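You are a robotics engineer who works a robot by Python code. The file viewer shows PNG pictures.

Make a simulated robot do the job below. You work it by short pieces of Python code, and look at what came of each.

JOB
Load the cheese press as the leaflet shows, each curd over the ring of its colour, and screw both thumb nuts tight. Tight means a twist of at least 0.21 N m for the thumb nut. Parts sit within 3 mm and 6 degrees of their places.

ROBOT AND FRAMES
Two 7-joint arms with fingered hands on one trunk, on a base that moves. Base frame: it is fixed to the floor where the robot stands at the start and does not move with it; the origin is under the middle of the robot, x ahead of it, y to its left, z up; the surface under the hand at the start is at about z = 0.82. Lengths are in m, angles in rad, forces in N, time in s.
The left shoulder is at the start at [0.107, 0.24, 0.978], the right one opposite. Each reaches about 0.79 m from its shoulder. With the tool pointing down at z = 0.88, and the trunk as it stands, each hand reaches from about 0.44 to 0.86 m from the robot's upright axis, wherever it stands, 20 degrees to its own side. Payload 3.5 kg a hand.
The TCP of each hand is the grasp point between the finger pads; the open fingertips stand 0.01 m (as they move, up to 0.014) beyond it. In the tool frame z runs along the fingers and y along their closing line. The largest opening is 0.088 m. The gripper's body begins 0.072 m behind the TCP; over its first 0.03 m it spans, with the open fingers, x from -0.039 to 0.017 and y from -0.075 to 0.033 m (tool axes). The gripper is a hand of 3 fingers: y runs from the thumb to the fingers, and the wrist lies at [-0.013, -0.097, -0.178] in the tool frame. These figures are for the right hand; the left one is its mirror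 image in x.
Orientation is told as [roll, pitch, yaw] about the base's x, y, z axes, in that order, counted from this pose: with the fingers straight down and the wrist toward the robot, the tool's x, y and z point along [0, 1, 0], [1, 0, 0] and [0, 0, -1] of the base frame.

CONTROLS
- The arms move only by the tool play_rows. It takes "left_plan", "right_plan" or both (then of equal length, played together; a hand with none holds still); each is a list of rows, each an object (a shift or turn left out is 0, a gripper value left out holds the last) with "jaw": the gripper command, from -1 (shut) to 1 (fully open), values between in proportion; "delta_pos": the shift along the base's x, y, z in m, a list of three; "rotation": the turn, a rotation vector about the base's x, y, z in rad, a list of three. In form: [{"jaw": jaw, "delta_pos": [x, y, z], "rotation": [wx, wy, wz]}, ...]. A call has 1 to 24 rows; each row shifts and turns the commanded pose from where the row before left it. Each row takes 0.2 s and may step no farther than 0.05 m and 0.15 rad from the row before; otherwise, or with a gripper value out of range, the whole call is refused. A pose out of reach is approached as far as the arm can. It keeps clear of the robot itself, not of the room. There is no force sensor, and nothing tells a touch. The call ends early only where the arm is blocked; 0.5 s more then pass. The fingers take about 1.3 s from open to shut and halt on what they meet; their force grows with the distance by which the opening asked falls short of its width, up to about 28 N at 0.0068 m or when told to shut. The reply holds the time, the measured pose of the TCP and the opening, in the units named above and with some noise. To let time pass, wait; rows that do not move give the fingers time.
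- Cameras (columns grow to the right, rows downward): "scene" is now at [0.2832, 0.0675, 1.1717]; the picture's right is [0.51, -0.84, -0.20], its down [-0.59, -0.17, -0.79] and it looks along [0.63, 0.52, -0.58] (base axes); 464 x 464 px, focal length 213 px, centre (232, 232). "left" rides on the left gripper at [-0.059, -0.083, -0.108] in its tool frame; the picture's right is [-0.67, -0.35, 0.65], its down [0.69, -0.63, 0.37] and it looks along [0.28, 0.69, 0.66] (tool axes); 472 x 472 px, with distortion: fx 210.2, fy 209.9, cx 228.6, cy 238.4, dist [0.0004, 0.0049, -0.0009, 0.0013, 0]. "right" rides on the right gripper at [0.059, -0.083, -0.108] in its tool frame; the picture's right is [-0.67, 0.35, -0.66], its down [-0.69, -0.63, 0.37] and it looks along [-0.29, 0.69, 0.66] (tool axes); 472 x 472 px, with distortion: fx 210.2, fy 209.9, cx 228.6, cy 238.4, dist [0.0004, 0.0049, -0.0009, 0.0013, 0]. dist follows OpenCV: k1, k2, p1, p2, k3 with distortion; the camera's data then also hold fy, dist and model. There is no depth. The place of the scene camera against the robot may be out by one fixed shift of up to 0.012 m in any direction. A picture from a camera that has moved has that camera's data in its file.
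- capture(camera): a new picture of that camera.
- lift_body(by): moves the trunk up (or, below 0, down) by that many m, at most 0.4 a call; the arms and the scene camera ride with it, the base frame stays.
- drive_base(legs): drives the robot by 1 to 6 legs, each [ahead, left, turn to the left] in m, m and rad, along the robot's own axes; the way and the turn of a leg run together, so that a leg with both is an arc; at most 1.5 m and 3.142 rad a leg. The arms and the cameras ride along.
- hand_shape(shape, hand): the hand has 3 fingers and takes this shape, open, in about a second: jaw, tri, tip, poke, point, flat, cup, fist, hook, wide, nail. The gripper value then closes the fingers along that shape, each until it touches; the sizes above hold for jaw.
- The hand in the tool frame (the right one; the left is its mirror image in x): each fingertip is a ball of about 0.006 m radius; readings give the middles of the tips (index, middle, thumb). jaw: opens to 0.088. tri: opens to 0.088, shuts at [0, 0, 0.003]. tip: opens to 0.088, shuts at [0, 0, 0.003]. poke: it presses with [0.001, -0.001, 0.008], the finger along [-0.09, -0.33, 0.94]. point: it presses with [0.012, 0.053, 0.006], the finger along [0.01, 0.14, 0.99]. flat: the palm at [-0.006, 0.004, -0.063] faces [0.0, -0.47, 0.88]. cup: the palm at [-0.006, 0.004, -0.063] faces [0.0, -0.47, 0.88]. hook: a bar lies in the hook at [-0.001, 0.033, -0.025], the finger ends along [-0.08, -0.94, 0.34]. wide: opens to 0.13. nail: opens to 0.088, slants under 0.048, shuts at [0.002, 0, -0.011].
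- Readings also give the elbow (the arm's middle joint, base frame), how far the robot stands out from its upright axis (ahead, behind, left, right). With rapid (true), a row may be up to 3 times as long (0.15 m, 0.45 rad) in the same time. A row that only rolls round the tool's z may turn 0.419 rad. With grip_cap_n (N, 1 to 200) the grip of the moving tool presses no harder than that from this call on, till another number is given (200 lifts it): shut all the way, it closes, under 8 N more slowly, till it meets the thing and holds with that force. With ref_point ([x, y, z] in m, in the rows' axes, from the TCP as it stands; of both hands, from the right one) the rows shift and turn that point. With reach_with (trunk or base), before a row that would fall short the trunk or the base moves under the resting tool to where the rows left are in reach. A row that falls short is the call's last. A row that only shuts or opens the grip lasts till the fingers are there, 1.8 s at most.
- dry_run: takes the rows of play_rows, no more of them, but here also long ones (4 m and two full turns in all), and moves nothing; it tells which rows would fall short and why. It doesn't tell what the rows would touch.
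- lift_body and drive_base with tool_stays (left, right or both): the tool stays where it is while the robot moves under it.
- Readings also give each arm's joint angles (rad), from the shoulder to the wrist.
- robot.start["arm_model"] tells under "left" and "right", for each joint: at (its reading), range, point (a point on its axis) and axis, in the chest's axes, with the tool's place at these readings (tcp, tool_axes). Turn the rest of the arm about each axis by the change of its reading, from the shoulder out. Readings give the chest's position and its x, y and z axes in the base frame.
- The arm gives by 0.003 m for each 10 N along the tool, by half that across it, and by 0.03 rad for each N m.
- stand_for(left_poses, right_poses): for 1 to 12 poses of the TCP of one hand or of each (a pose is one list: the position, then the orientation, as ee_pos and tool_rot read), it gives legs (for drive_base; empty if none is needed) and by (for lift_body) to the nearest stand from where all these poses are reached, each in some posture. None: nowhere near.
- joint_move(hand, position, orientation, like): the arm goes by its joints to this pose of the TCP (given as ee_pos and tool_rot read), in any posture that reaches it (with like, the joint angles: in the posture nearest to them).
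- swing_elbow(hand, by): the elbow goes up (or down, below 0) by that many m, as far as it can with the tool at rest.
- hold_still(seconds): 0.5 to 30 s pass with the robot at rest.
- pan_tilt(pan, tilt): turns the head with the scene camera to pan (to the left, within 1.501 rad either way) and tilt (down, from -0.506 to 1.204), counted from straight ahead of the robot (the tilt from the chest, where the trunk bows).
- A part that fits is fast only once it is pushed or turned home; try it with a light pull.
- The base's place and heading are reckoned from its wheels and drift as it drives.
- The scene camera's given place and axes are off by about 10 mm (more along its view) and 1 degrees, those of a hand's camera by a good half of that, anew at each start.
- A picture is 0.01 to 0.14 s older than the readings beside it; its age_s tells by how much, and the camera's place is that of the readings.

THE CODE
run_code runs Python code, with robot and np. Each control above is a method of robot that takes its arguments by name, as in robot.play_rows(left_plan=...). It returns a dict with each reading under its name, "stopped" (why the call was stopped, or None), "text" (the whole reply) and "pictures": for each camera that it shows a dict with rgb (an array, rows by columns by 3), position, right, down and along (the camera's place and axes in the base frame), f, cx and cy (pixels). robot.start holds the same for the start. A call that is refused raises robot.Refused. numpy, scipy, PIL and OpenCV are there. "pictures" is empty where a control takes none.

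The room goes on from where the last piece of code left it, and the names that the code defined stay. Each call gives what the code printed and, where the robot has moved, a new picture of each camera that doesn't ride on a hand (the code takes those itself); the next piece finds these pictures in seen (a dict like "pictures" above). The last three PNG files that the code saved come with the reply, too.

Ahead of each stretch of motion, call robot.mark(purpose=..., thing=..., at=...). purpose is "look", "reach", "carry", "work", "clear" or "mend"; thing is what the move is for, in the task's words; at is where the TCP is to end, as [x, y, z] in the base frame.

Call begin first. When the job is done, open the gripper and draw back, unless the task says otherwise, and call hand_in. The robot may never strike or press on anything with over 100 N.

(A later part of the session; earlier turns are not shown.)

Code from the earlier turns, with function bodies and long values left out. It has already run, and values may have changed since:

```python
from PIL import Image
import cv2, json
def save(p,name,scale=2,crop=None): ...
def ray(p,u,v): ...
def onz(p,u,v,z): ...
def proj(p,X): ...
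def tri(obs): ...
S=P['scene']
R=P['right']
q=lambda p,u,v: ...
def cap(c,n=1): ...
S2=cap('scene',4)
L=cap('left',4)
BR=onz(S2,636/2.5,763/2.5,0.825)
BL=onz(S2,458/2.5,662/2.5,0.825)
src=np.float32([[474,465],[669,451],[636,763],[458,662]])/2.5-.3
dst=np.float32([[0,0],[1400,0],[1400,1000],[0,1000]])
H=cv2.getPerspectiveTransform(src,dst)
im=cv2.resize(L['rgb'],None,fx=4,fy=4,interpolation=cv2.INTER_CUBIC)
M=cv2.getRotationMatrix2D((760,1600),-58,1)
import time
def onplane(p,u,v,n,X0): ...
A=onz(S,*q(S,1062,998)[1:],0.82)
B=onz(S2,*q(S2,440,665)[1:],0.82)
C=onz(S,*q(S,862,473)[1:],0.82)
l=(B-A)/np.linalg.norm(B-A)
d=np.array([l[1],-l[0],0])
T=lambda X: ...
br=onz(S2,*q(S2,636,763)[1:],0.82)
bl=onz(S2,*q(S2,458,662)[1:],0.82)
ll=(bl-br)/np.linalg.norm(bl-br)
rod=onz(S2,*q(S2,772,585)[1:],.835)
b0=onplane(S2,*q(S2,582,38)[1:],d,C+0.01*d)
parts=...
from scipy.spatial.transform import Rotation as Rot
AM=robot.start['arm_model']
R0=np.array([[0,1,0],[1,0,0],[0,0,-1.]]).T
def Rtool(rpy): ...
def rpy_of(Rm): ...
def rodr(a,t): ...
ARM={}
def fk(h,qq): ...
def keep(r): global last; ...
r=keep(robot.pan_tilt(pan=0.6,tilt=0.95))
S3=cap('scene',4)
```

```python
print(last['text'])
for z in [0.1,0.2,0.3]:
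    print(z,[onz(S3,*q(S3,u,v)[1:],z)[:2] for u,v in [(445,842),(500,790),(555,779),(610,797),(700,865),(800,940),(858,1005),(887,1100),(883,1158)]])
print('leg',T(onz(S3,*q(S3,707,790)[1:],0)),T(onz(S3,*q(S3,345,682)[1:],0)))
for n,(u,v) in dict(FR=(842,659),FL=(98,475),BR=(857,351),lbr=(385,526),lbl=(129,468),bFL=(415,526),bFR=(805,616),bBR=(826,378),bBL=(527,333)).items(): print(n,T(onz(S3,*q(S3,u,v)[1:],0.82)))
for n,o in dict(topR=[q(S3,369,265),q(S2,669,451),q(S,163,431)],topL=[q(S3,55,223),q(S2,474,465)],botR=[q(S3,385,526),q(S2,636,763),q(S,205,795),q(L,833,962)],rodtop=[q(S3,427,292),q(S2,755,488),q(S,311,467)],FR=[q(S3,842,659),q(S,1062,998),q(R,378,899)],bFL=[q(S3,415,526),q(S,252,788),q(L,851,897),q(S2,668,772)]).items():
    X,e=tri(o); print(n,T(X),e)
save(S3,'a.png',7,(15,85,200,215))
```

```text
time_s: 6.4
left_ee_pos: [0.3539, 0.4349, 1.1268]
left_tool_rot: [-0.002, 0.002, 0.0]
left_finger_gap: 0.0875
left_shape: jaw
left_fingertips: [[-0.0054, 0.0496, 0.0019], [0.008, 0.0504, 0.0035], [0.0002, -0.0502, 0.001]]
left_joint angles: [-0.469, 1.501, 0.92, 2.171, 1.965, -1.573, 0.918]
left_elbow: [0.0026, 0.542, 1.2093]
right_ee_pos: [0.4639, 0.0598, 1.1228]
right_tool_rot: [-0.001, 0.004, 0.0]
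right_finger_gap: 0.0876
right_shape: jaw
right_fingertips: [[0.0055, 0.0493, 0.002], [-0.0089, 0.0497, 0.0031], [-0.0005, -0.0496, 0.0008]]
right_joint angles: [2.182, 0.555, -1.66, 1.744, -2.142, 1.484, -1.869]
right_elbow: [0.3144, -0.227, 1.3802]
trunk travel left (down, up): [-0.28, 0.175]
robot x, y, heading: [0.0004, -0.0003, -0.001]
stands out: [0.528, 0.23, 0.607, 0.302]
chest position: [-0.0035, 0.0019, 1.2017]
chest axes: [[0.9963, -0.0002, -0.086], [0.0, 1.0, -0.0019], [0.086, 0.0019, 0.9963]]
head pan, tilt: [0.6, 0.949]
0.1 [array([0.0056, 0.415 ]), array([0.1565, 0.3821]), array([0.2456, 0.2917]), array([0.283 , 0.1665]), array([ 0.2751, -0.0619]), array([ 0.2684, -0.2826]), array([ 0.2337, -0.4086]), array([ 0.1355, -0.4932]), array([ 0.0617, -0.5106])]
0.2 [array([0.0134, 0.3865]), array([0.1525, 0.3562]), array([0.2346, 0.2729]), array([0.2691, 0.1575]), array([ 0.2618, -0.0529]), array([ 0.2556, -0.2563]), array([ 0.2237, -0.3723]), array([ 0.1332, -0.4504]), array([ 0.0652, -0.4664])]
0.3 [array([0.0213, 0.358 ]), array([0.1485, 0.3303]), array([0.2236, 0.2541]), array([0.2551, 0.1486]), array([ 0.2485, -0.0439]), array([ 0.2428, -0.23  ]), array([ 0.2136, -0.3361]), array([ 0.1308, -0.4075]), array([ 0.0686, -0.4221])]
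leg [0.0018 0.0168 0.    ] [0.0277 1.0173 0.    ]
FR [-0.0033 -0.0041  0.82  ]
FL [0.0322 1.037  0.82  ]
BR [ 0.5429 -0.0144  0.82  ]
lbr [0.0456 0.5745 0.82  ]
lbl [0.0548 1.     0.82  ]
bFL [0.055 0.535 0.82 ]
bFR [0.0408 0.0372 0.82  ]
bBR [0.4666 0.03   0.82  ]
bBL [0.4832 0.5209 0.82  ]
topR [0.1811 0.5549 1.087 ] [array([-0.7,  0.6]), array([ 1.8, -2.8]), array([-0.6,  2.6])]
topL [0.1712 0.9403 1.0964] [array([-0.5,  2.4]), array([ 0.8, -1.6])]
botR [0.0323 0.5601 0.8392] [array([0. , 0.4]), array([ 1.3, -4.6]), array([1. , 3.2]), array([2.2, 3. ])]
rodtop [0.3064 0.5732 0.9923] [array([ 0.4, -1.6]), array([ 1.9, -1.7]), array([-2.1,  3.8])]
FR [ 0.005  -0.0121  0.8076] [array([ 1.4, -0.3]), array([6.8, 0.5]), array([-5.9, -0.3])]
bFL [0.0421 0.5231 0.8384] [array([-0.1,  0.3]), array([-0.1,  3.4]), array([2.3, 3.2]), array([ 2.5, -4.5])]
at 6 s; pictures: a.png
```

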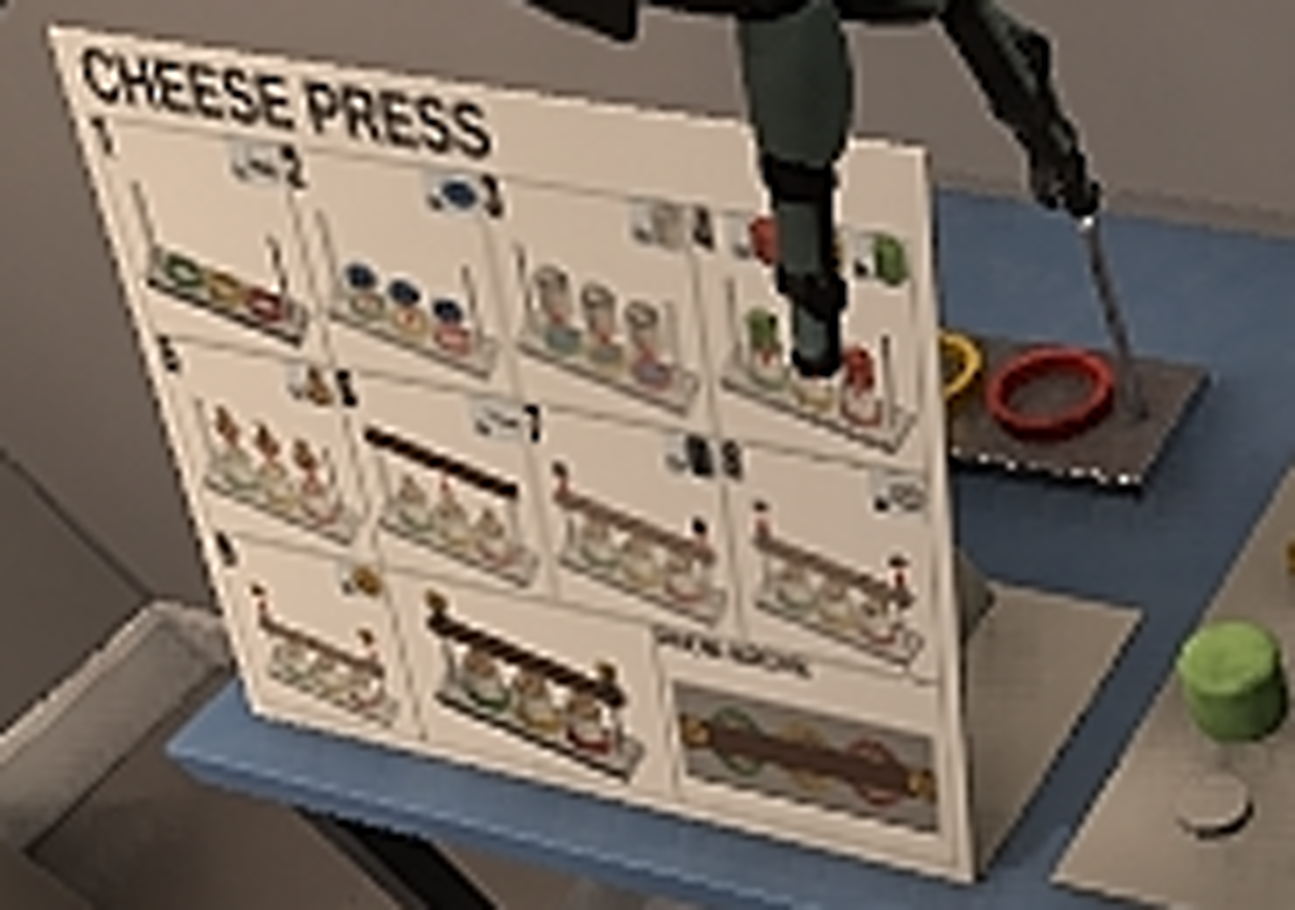

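```python
save(S,'a.png',6,(120,180,365,345))
save(L,'b.png',6,(205,75,450,330))
save(S2,'c.png',7,(255,185,464,370))
for i in range(4):
    r=robot.capture(camera='right'); p=r['pictures']['right']; print(p['position'],p['along'],r.get('right_ee_pos'),r.get('right_tool_rot'))
print(r.keys())
R1=cap('right',4); L1=cap('left',4)
```

```text
[0.3818 0.1185 1.2311] [ 0.6919 -0.2862 -0.6629] None None
[0.3818 0.1185 1.2311] [ 0.6919 -0.2862 -0.6629] None None
[0.3818 0.1185 1.2311] [ 0.6919 -0.2862 -0.6629] None None
[0.3818 0.1185 1.2311] [ 0.6919 -0.2862 -0.6629] None None
dict_keys(['stopped', 'text', 'taken', 'pictures'])
at 6 s; pictures: a.png, b.png, c.png
```

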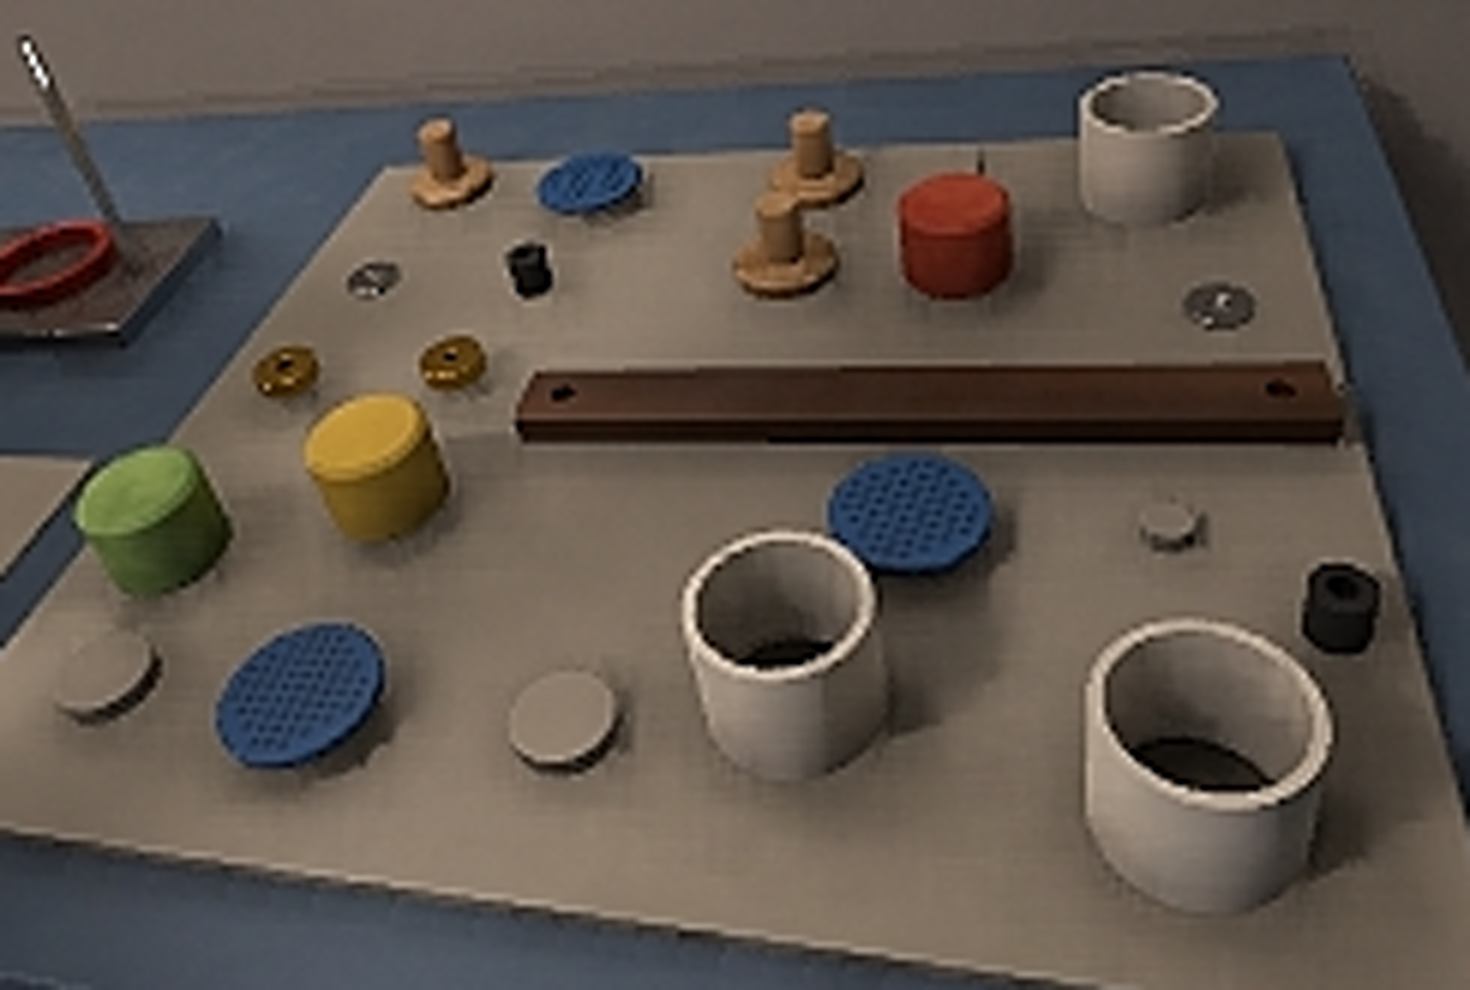

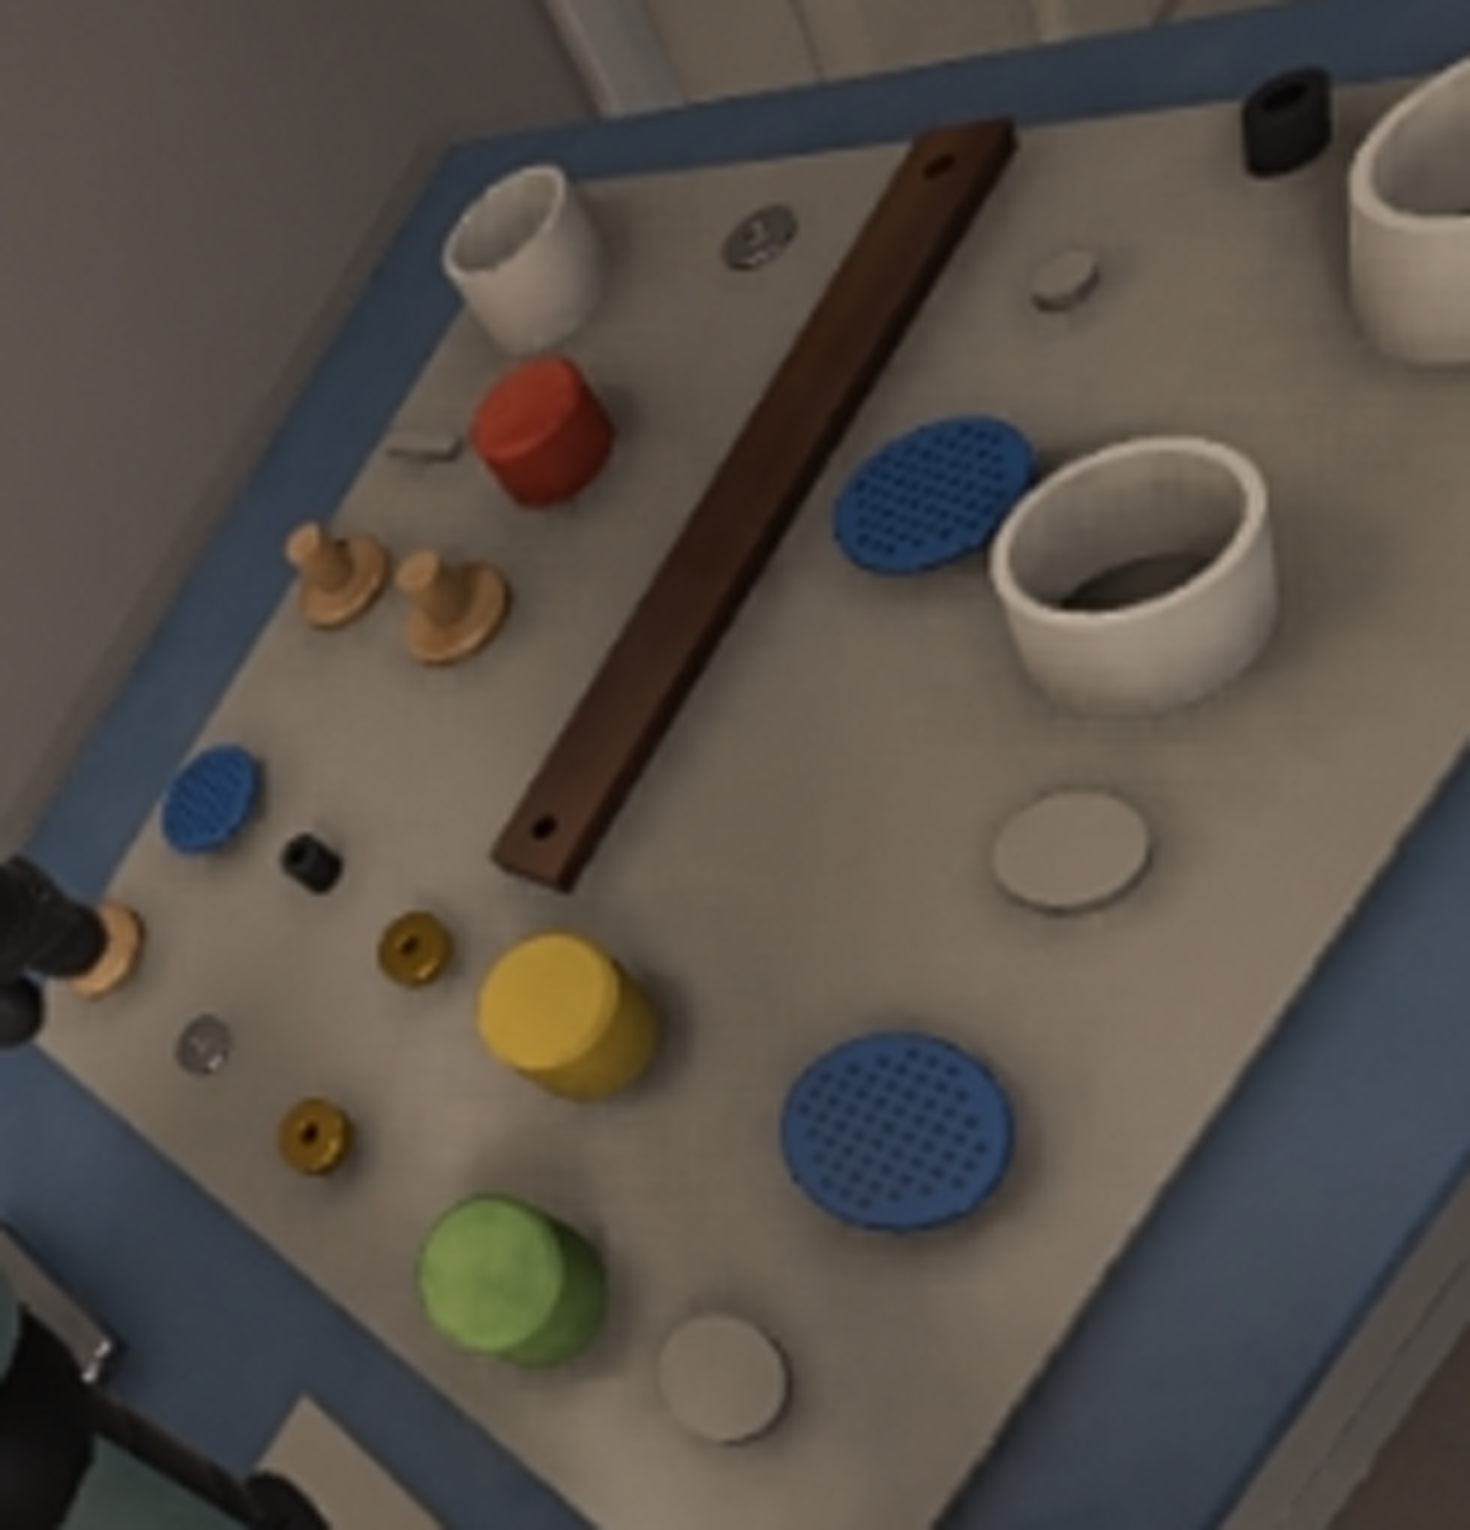

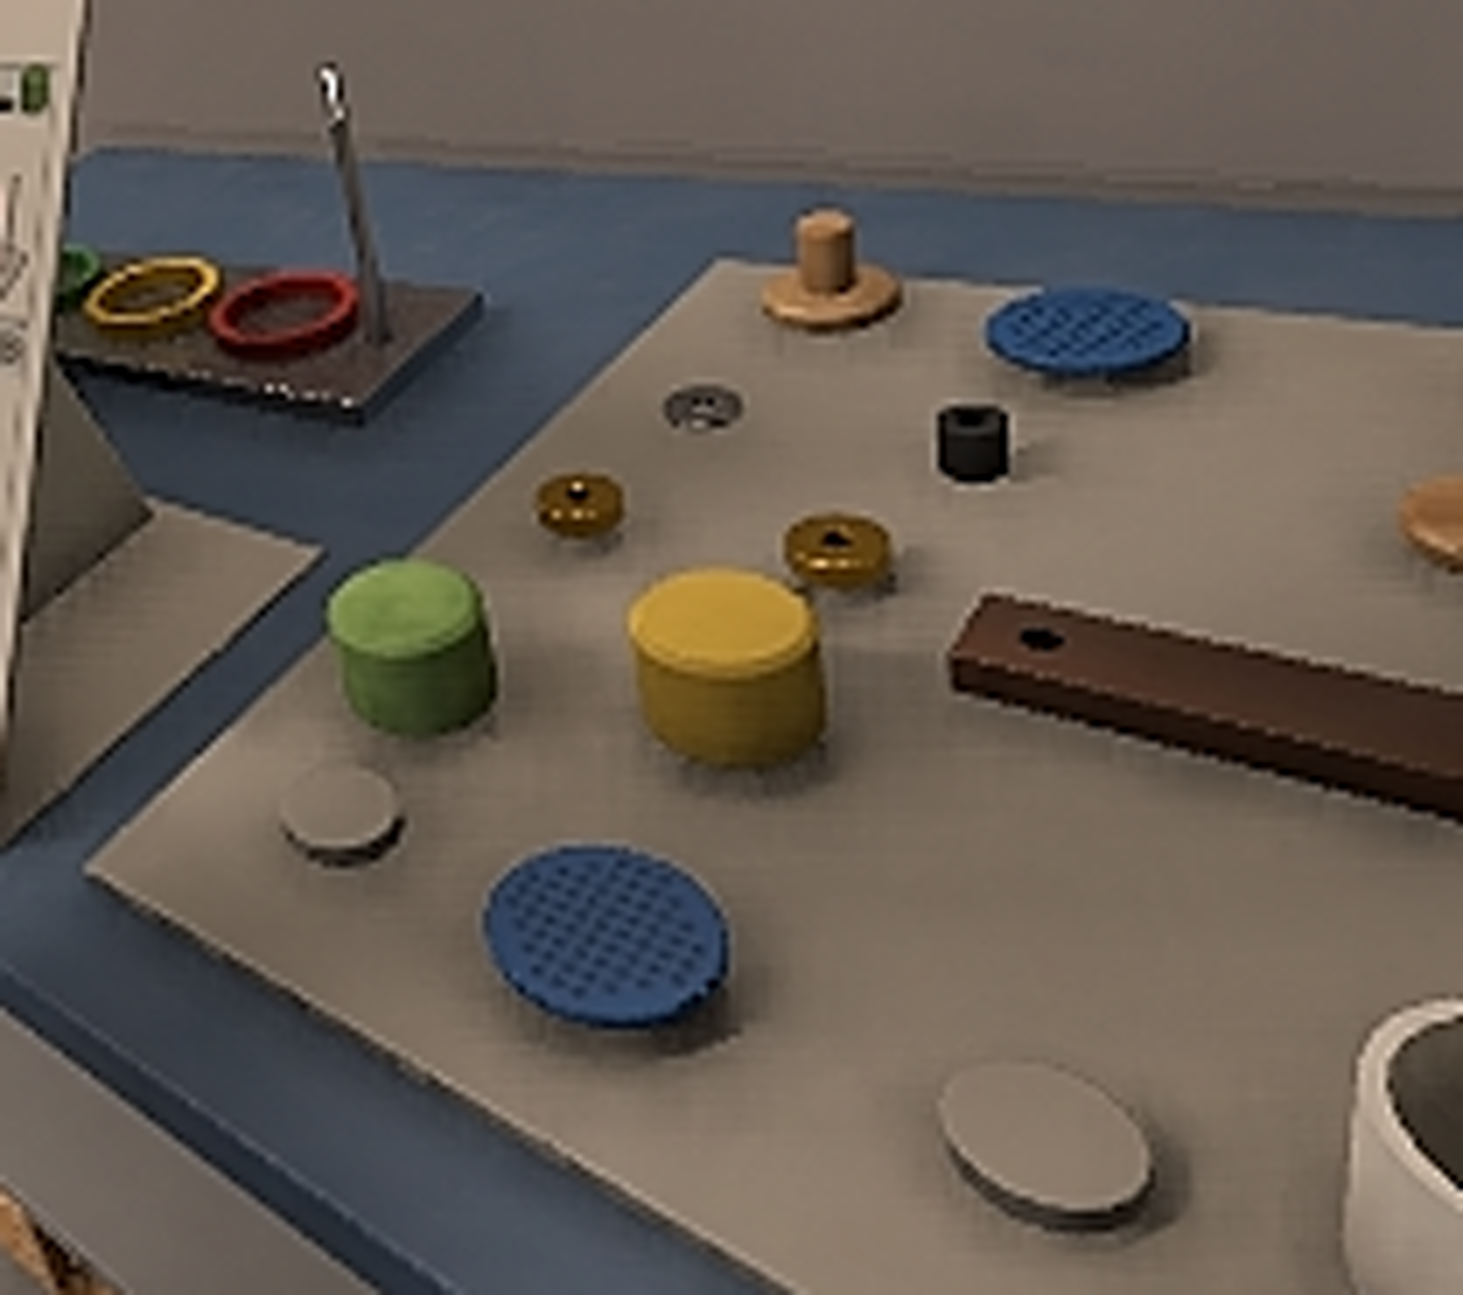

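```python
def ik(h,p,Rm,q0,it=60,w=0.0):
    qq=np.array(q0,float); rng=ARM[h]['rng']
    for i in range(it):
        t,Rr,pts,axs=fk(h,qq)
        e=np.r_[p-t,0.2*Rot.from_matrix(Rm@Rr.T).as_rotvec()]
        if np.linalg.norm(e)<2e-4: return qq,True
        J=np.vstack([np.cross(axs,t-pts).T,0.2*axs.T])
        dq=J.T@np.linalg.solve(J@J.T+1e-4*np.eye(6),e)
        dq*=min(1,0.4/np.abs(dq).max())
        qq=np.clip(qq+dq,rng[:,0]+0.02,rng[:,1]-0.02)
    return qq,False
def Rz(a): return np.array([[np.cos(a),-np.sin(a),0],[np.sin(a),np.cos(a),0],[0,0,1]])
def Ry(a): return np.array([[np.cos(a),0,np.sin(a)],[0,1,0],[-np.sin(a),0,np.cos(a)]])
def leafdist(Pts):
    a=np.array([0.035,0.82]);b=np.array([0.185,1.09]); v=b-a
    Q=Pts[:,[0,2]]; t=np.clip((Q-a)@v/(v@v),0,1); dd=np.linalg.norm(Q-a-t[:,None]*v,axis=1)
    dl=np.maximum(0,np.maximum(0.56-Pts[:,1],Pts[:,1]-0.995))
    return np.hypot(dd,dl)
def armclear(h,qq,Rc,pc):
    t,Rr,pts,_=fk(h,qq); W=pts@Rc.T+pc; t=Rc@t+pc; Rr=Rc@Rr
    s=np.linspace(0,1,12)[:,None]
    c=[leafdist(W[1]+s*(W[3]-W[1])).min()-0.06,leafdist(W[3]+s*(W[5]-W[3])).min()-0.05,leafdist(W[5]+s*(t+Rr@[-0.01,-0.04,-0.1]-W[5])).min()-0.05,leafdist((t+Rr@[0.065,-0.095,-0.12])[None]).min()-0.03]
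    return min(c),W
rs=np.random.RandomState(0)
def sols(h,p,Rm,Rc,pc,n=14):
    out=[]; rng=ARM[h]['rng']
    for i in range(n):
        q0=np.array([0.8,1.0,0,1.2,0,0,0])+rs.randn(7)*[0.6,0.5,1,0.3,1.2,1.2,1.2]
        qq,ok=ik(h,Rc.T@(p-pc),Rc.T@Rm,np.clip(q0,rng[:,0],rng[:,1]))
        if ok:
            c,W=armclear(h,qq,Rc,pc); out.append((c,min((qq-rng[:,0]).min(),(rng[:,1]-qq).min()),W[3],qq))
    return out
def stand(dep,lef,head,cz=1.2017,cx=-0.0035,pit=-0.086):
    Rb=Rz(head); return Rb@Ry(pit), np.array([dep,lef,0])+Rb@[cx,0,cz]
tg=dict(green0=([.35,.853,.85],0),green45=([.35,.853,.85],45),green90=([.35,.853,.85],90),red0=([.35,.676,.85],0),rodL0=([.35,.913,.96],0),rodL90=([.35,.913,.96],90),rodL150=([.35,.913,.96],150),rodR_45=([.35,.617,.96],-45),rodR135=([.35,.617,.96],135),m3=([.415,.1,.86],-30),m2=([.09,.108,.86],-30),sp2=([.165,.06,.83],-30),f1=([.464,.479,.85],0),mat1=([.116,.405,.83],-20))
t0=time.time()
for st in [(-0.33,0.50,np.radians(80))]:
    Rc,pc=stand(*st); print(st,Rc@ARM['right']['pt'][1]+pc)
    for n,(p,y) in tg.items():
        so=sols('right',np.array(p),Rtool([0,0,np.radians(y)]),Rc,pc)
        so.sort(key=lambda s:-min(s[0]*8,s[1]))
        print(n,len(so))
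        for s_ in so[:2]: print('    ',np.round(s_[0],3),np.round(s_[1],2),s_[2].round(2),s_[3].round(2))
print(time.time()-t0)
```

```text
(-0.33, 0.5, np.float64(1.3962634015954636)) [-0.0968  0.4942  1.2423]
green0 8
     -0.005 0.45 [0.2  0.61 1.2 ] [ 0.98  1.3  -1.7   1.24 -2.41  1.16 -1.54]
     -0.023 0.02 [0.2  0.58 1.12] [ 0.51  1.21 -0.87  1.23 -2.84  1.48 -1.88]
green45 10
     0.018 1.12 [0.21 0.55 1.19] [ 0.65  1.45 -1.32  1.32  1.15 -0.6   1.29]
     0.01 1.16 [0.21 0.53 1.16] [ 0.45  1.41 -1.01  1.32  1.15 -0.71  1.2 ]
green90 12
     0.042 0.46 [0.2  0.6  1.21] [ 1.05  1.35 -2.11  0.97  0.08  0.58  1.49]
     0.041 0.04 [0.19 0.63 1.22] [ 1.22  1.26 -2.53  0.96  0.54  0.66  1.21]
red0 13
     0.006 0.18 [0.21 0.47 1.23] [ 0.19  1.73 -1.07  1.76 -2.68  1.09 -1.34]
     -0.001 0.05 [0.21 0.42 1.18] [-0.33  1.54 -0.34  1.74 -2.81  1.3  -1.63]
rodL0 8
     0.033 0.54 [0.17 0.65 1.26] [ 1.4   1.25 -2.03  1.14  1.69 -1.24  2.08]
     0.033 0.56 [0.18 0.64 1.24] [ 1.26  1.28 -1.75  1.14 -2.3   1.36 -1.82]
rodL90 12
     0.056 0.81 [0.21 0.58 1.2 ] [ 0.85  1.4  -1.21  0.93 -1.18  0.9   2.19]
     0.047 0.52 [0.21 0.58 1.2 ] [ 0.78  1.38 -1.07  0.93  2.34 -0.94 -0.43]
rodL150 0
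rodR_45 9
     0.05 0.53 [0.2  0.45 1.3 ] [ 0.57  1.95 -1.27  1.83 -2.33  1.64 -1.25]
     -0.045 0.43 [0.05 0.61 0.96] [ 0.35  0.34  1.05  1.82  0.09 -2.43  1.66]
rodR135 12
     0.135 0.67 [0.2  0.45 1.28] [-0.22  1.9  -0.79  1.16 -0.53  1.47  0.6 ]
     0.134 0.5 [0.2  0.44 1.27] [-0.65  1.85 -0.27  1.13 -0.63  1.49  0.65]
m3 10
     0.177 0.57 [0.09 0.31 1.04] [-0.58  0.74  1.96  0.81  0.58 -1.21  0.23]
     0.196 0.45 [0.08 0.29 1.05] [-0.7   0.71  1.72  0.81  0.76 -1.16  0.35]
m2 9
     0.192 0.18 [0.16 0.31 1.21] [-0.97  1.49 -1.67  1.93  1.95  1.54  0.46]
     0.251 0.05 [-0.22  0.32  0.99] [-0.85 -0.35  1.83  1.93  1.21 -1.38  0.33]
sp2 9
     0.236 0.41 [-0.11  0.31  0.96] [-0.65  0.01  2.07  1.55  1.05 -1.45  0.12]
     0.181 0.34 [0.16 0.31 1.18] [-0.81  1.42 -1.84  1.55 -0.41 -1.27 -1.62]
f1 4
     0.123 0.62 [0.11 0.34 1.02] [-0.53  0.76  0.86  1.38  0.86 -1.31  0.94]
     0.108 0.46 [0.21 0.44 1.26] [ 0.16  1.87 -1.61  1.4   0.48 -0.22  2.55]
mat1 1
     0.05 0.02 [0.17 0.36 1.24] [ 1.94  2.22  2.55  2.41  0.32 -1.62 -2.72]
5.17830753326416
at 6 s; pictures: none, as the robot has not moved
```

```python
tg=dict(green=([.35,.853,.845],[45]),yel=([.35,.765,.845],[45]),red=([.35,.676,.845],[15]),rodL20=([.35,.913,.96],[20]),rodL120=([.35,.913,.96],[120]),rodR0=([.35,.617,.96],[0]),rodR150=([.35,.617,.96],[150]),m3=([.415,.1,.86],[-30,0]),m2=([.09,.108,.86],[-30,-60]),sp2=([.165,.06,.83],[-30,-60]),f1=([.464,.479,.85],[0,15]),mat1=([.116,.405,.83],[-20,30]),gc=([.186,.504,.845],[30,70]))
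t0=time.time()
for st in [(-0.33,0.50,np.radians(80),1.32,-0.03,0),(-0.33,0.42,np.radians(80),1.32,-0.03,0),(-0.34,0.48,np.radians(60),1.30,-0.03,0),(-0.32,0.52,np.radians(90),1.36,-0.03,0),(-0.34,0.50,np.radians(70),1.27,-0.02,0.02)]:
    Rc,pc=stand(*st); print(np.round(st,2),Rc@[0.036,-0.238,0.02]+pc)
    for n,(p,ys) in tg.items():
        so=sum([sols('right',np.array(p),Rtool([0,0,np.radians(y)]),Rc,pc,n=16//len(ys)) for y in ys],[])
        so.sort(key=lambda s:-min(s[0]*8,s[1]))
        print('  ',n,len(so),*( [np.round(so[0][0],3),np.round(so[0][1],2),so[0][2].round(2),so[0][3].round(2)] if so else []))
print(time.time()-t0)
```

```text
[-0.33  0.5   1.4   1.32 -0.03  0.  ] [-0.0946  0.4646  1.34  ]
   green 14 0.002 0.69 [0.16 0.61 1.22] [ 0.83  1.04 -1.8   0.72 -1.84  0.2  -2.15]
   yel 13 0.021 0.19 [0.18 0.59 1.27] [ 0.99  1.21 -2.31  1.11  2.67  0.26 -0.13]
   red 9 0.01 0.31 [0.2  0.54 1.29] [ 0.83  1.39 -2.03  1.38  0.55 -0.63  2.69]
   rodL20 13 0.024 0.26 [0.03 0.75 1.26] [ 1.31  0.39  2.31  0.85 -1.55 -0.55  0.16]
   rodL120 0
   rodR0 14 0.033 0.17 [0.21 0.44 1.37] [ 0.41  1.81 -1.36  1.8  -2.7   0.94 -1.15]
   rodR150 15 0.131 0.67 [0.21 0.48 1.28] [ 0.41  1.48 -1.29  0.71 -0.8   1.67  0.29]
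   m3 0
   m2 9 0.162 0.27 [0.17 0.37 1.21] [-0.13  1.24 -2.29  1.79  0.08 -1.13 -1.43]
   sp2 8 0.231 0.59 [0.16 0.3  1.24] [-0.56  1.28 -1.69  1.39 -0.13 -0.67 -1.79]
   f1 14 0.111 0.9 [0.1  0.38 1.11] [-0.25  0.7   0.83  0.94  0.84 -0.85  0.28]
   mat1 12 0.05 0.37 [0.19 0.39 1.24] [-0.12  1.39 -1.49  2.14  0.55 -1.67 -2.53]
   gc 13 0.068 0.47 [-0.08  0.28  1.08] [-0.68  0.12  0.74  1.85  1.34 -1.16 -0.53]
[-0.33  0.42  1.4   1.32 -0.03  0.  ] [-0.0946  0.3846  1.34  ]
   green 0
   yel 15 0.004 0.49 [0.16 0.54 1.23] [ 0.92  1.04 -2.07  0.77 -1.97  0.1  -1.77]
   red 13 0.002 0.21 [0.19 0.47 1.25] [ 0.67  1.27 -1.57  1.17 -2.65  0.74 -1.33]
   rodL20 0
   rodL120 0
   rodR0 12 0.033 0.81 [0.21 0.35 1.27] [-0.04  1.44 -0.43  1.62  1.08 -1.38  2.2 ]
   rodR150 0
   m3 13 0.266 0.79 [0.07 0.25 1.1 ] [-0.36  0.56  1.63  0.86  0.43 -0.96  0.46]
   m2 6 0.249 0.52 [0.18 0.28 1.22] [-0.23  1.3  -2.05  1.95  0.15 -1.58 -1.86]
   sp2 6 0.305 0.46 [0.16 0.22 1.26] [-0.67  1.32 -1.45  1.6   2.4   1.09  0.38]
   f1 13 0.124 0.92 [0.2  0.38 1.25] [ 0.25  1.41 -1.38  0.96  1.01 -0.4   2.  ]
   mat1 8 0.05 0.21 [0.18 0.3  1.21] [-0.26  1.27 -1.03  2.13  0.76 -1.82 -2.79]
   gc 13 0.068 0.63 [0.2  0.32 1.29] [-0.16  1.58 -1.15  1.88  2.18  0.61 -0.87]
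[-0.34  0.48  1.05  1.3  -0.03  0.  ] [-0.1309  0.3662  1.32  ]
   green 0
   yel 14 -0.03 0.02 [0.1  0.54 1.18] [ 1.1   0.59 -2.55  0.36  0.01  0.28  2.72]
   red 15 -0.012 0.41 [0.16 0.47 1.23] [ 1.04  0.97 -1.88  1.01 -2.45  0.66 -1.52]
   rodL20 0
   rodL120 0
   rodR0 15 0.033 0.39 [0.18 0.42 1.35] [ 1.42  1.29 -2.17  1.5   1.22 -0.93  2.28]
   rodR150 0
   m3 15 0.221 0.69 [0.09 0.29 1.1 ] [ 0.2   0.76  1.86  0.72 -0.06 -0.92  0.1 ]
   m2 11 0.308 0.32 [-0.25  0.2   1.07] [-0.8  -0.08  0.88  2.04  0.41 -1.47  1.6 ]
   sp2 13 0.235 0.49 [-0.08  0.34  1.  ] [ 0.03  0.09  2.04  1.63  0.61 -1.32 -0.15]
   f1 12 0.119 0.69 [0.14 0.35 1.16] [ 0.4   1.05 -0.64  0.72  0.98 -0.74  1.22]
   mat1 7 0.134 0.42 [-0.19  0.18  1.06] [-0.72  0.14  0.31  2.09  0.53 -0.98  0.43]
   gc 11 0.068 0.69 [0.12 0.21 1.23] [-0.17  1.4  -0.7   1.82  0.44 -0.29  0.98]
[-0.32  0.52  1.57  1.36 -0.03  0.  ] [-0.082  0.526  1.38 ]
   green 14 0.018 0.85 [0.18 0.64 1.25] [ 0.5   1.2  -1.58  0.88  0.41 -0.19  2.07]
   yel 15 0.014 0.94 [0.19 0.5  1.22] [-0.21  1.13 -0.44  1.14  0.63 -0.39  1.26]
   red 13 0.013 0.02 [0.21 0.58 1.3 ] [ 0.34  1.44 -1.72  1.38  0.29 -0.65  2.98]
   rodL20 14 0.024 1.08 [0.19 0.61 1.25] [ 0.28  1.19 -0.55  1.12  0.96 -1.13  1.7 ]
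   rodL120 0
   rodR0 9 0.033 0.2 [0.22 0.46 1.38] [-0.95  1.59 -0.12  1.77  0.75 -0.94  2.57]
   rodR150 14 0.151 0.73 [0.22 0.55 1.32] [ 0.2   1.54 -1.69  0.77 -0.18  1.59 -0.01]
   m3 0
   m2 10 0.16 0.4 [0.11 0.37 1.18] [-0.5   0.81 -2.17  1.32  2.43  1.46  0.85]
   sp2 10 0.224 0.34 [0.11 0.32 1.23] [-0.81  0.88 -1.45  0.94 -0.37 -0.5  -1.67]
   f1 15 0.086 0.72 [0.12 0.42 1.15] [-0.43  0.64  0.95  0.76  1.05 -0.64  0.  ]
   mat1 10 0.134 0.69 [0.18 0.42 1.24] [-0.46  1.19 -1.54  1.8   1.92  1.59 -0.56]
   gc 12 0.031 0.44 [0.2  0.41 1.29] [-0.71  1.31 -0.89  1.87  2.24  1.14 -0.72]
[-0.34  0.5   1.22  1.27 -0.02  0.02] [-0.1107  0.434   1.2893]
   green 15 -0.01 0.16 [0.14 0.62 1.21] [ 1.21  0.85 -2.4   0.69  2.51 -0.15  0.35]
   yel 16 0.016 0.23 [0.18 0.56 1.25] [ 1.24  1.14 -2.34  1.13  0.23 -0.15  2.43]
   red 13 0.005 0.11 [0.19 0.54 1.28] [ 1.31  1.24 -2.46  1.41 -2.74  0.55 -0.79]
   rodL20 15 0.024 0.53 [0.13 0.64 1.26] [ 1.37  0.87 -2.04  0.67 -1.78  0.82 -2.14]
   rodL120 0
   rodR0 14 0.033 0.73 [0.19 0.4  1.33] [ 1.03  1.75 -1.71  1.79  1.13 -1.06  2.27]
   rodR150 12 0.105 0.59 [0.2  0.46 1.23] [ 0.73  1.38 -1.23  0.63 -1.2   1.87  0.35]
   m3 7 0.239 0.67 [0.15 0.28 1.22] [-0.36  1.46 -1.47  0.7  -2.11 -0.24 -0.7 ]
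   m2 12 0.287 0.16 [-0.19  0.35  0.99] [-0.3  -0.24  2.01  1.93  0.97 -1.44  0.14]
   sp2 6 0.313 0.39 [-0.16  0.26  1.02] [-0.59 -0.02  1.6   1.56  0.9  -1.13  0.27]
   f1 16 0.13 1.0 [0.11 0.34 1.07] [-0.11  0.82  0.58  1.04  0.88 -0.99  0.47]
   mat1 5 0.134 0.25 [-0.22  0.23  1.06] [-0.9  -0.08  0.58  2.2   0.78 -0.96  0.17]
   gc 12 0.068 0.53 [0.17 0.32 1.3 ] [-0.31  1.75 -0.97  1.99  2.    0.5  -0.71]
17.4748055934906
at 6 s; pictures: none, as the robot has not moved
```

```python
def bright(im,g=0.6): return (255*(im/255.)**g).astype(np.uint8)
save(bright(R1['rgb']),'a.png',7,(0,330,170,472))
save(bright(S3['rgb']),'b.png',4,(80,200,400,464))
for z in [0.05,0.15,0.25]:
    print(z,[onz(R1,u,v,z)[:2] for u,v in [(0,418),(40,436),(55,448),(50,471)]])
print(robot.stand_for(right_poses=[[0.5,0.8,0.85,0,0,1.0]]))
```

```text
0.05 [array([0.227 , 0.0143]), array([ 0.2255, -0.1286]), array([ 0.2146, -0.198 ]), array([ 0.1665, -0.2304])]
0.15 [array([0.2401, 0.0231]), array([ 0.2388, -0.1077]), array([ 0.2288, -0.1712]), array([ 0.1847, -0.2008])]
0.25 [array([0.2532, 0.0319]), array([ 0.252 , -0.0868]), array([ 0.243 , -0.1444]), array([ 0.203 , -0.1713])]
{'stopped': None, 'text': 'legs: [[0.0, 0.525, 0.0], [0.0, 0.0, 0.262]]\nby: -0.2', 'legs': [[0.0, 0.525, 0.0], [0.0, 0.0, 0.262]], 'by': -0.2, 'pictures': {}}
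at 6 s; pictures: scene, a.png, b.png
```

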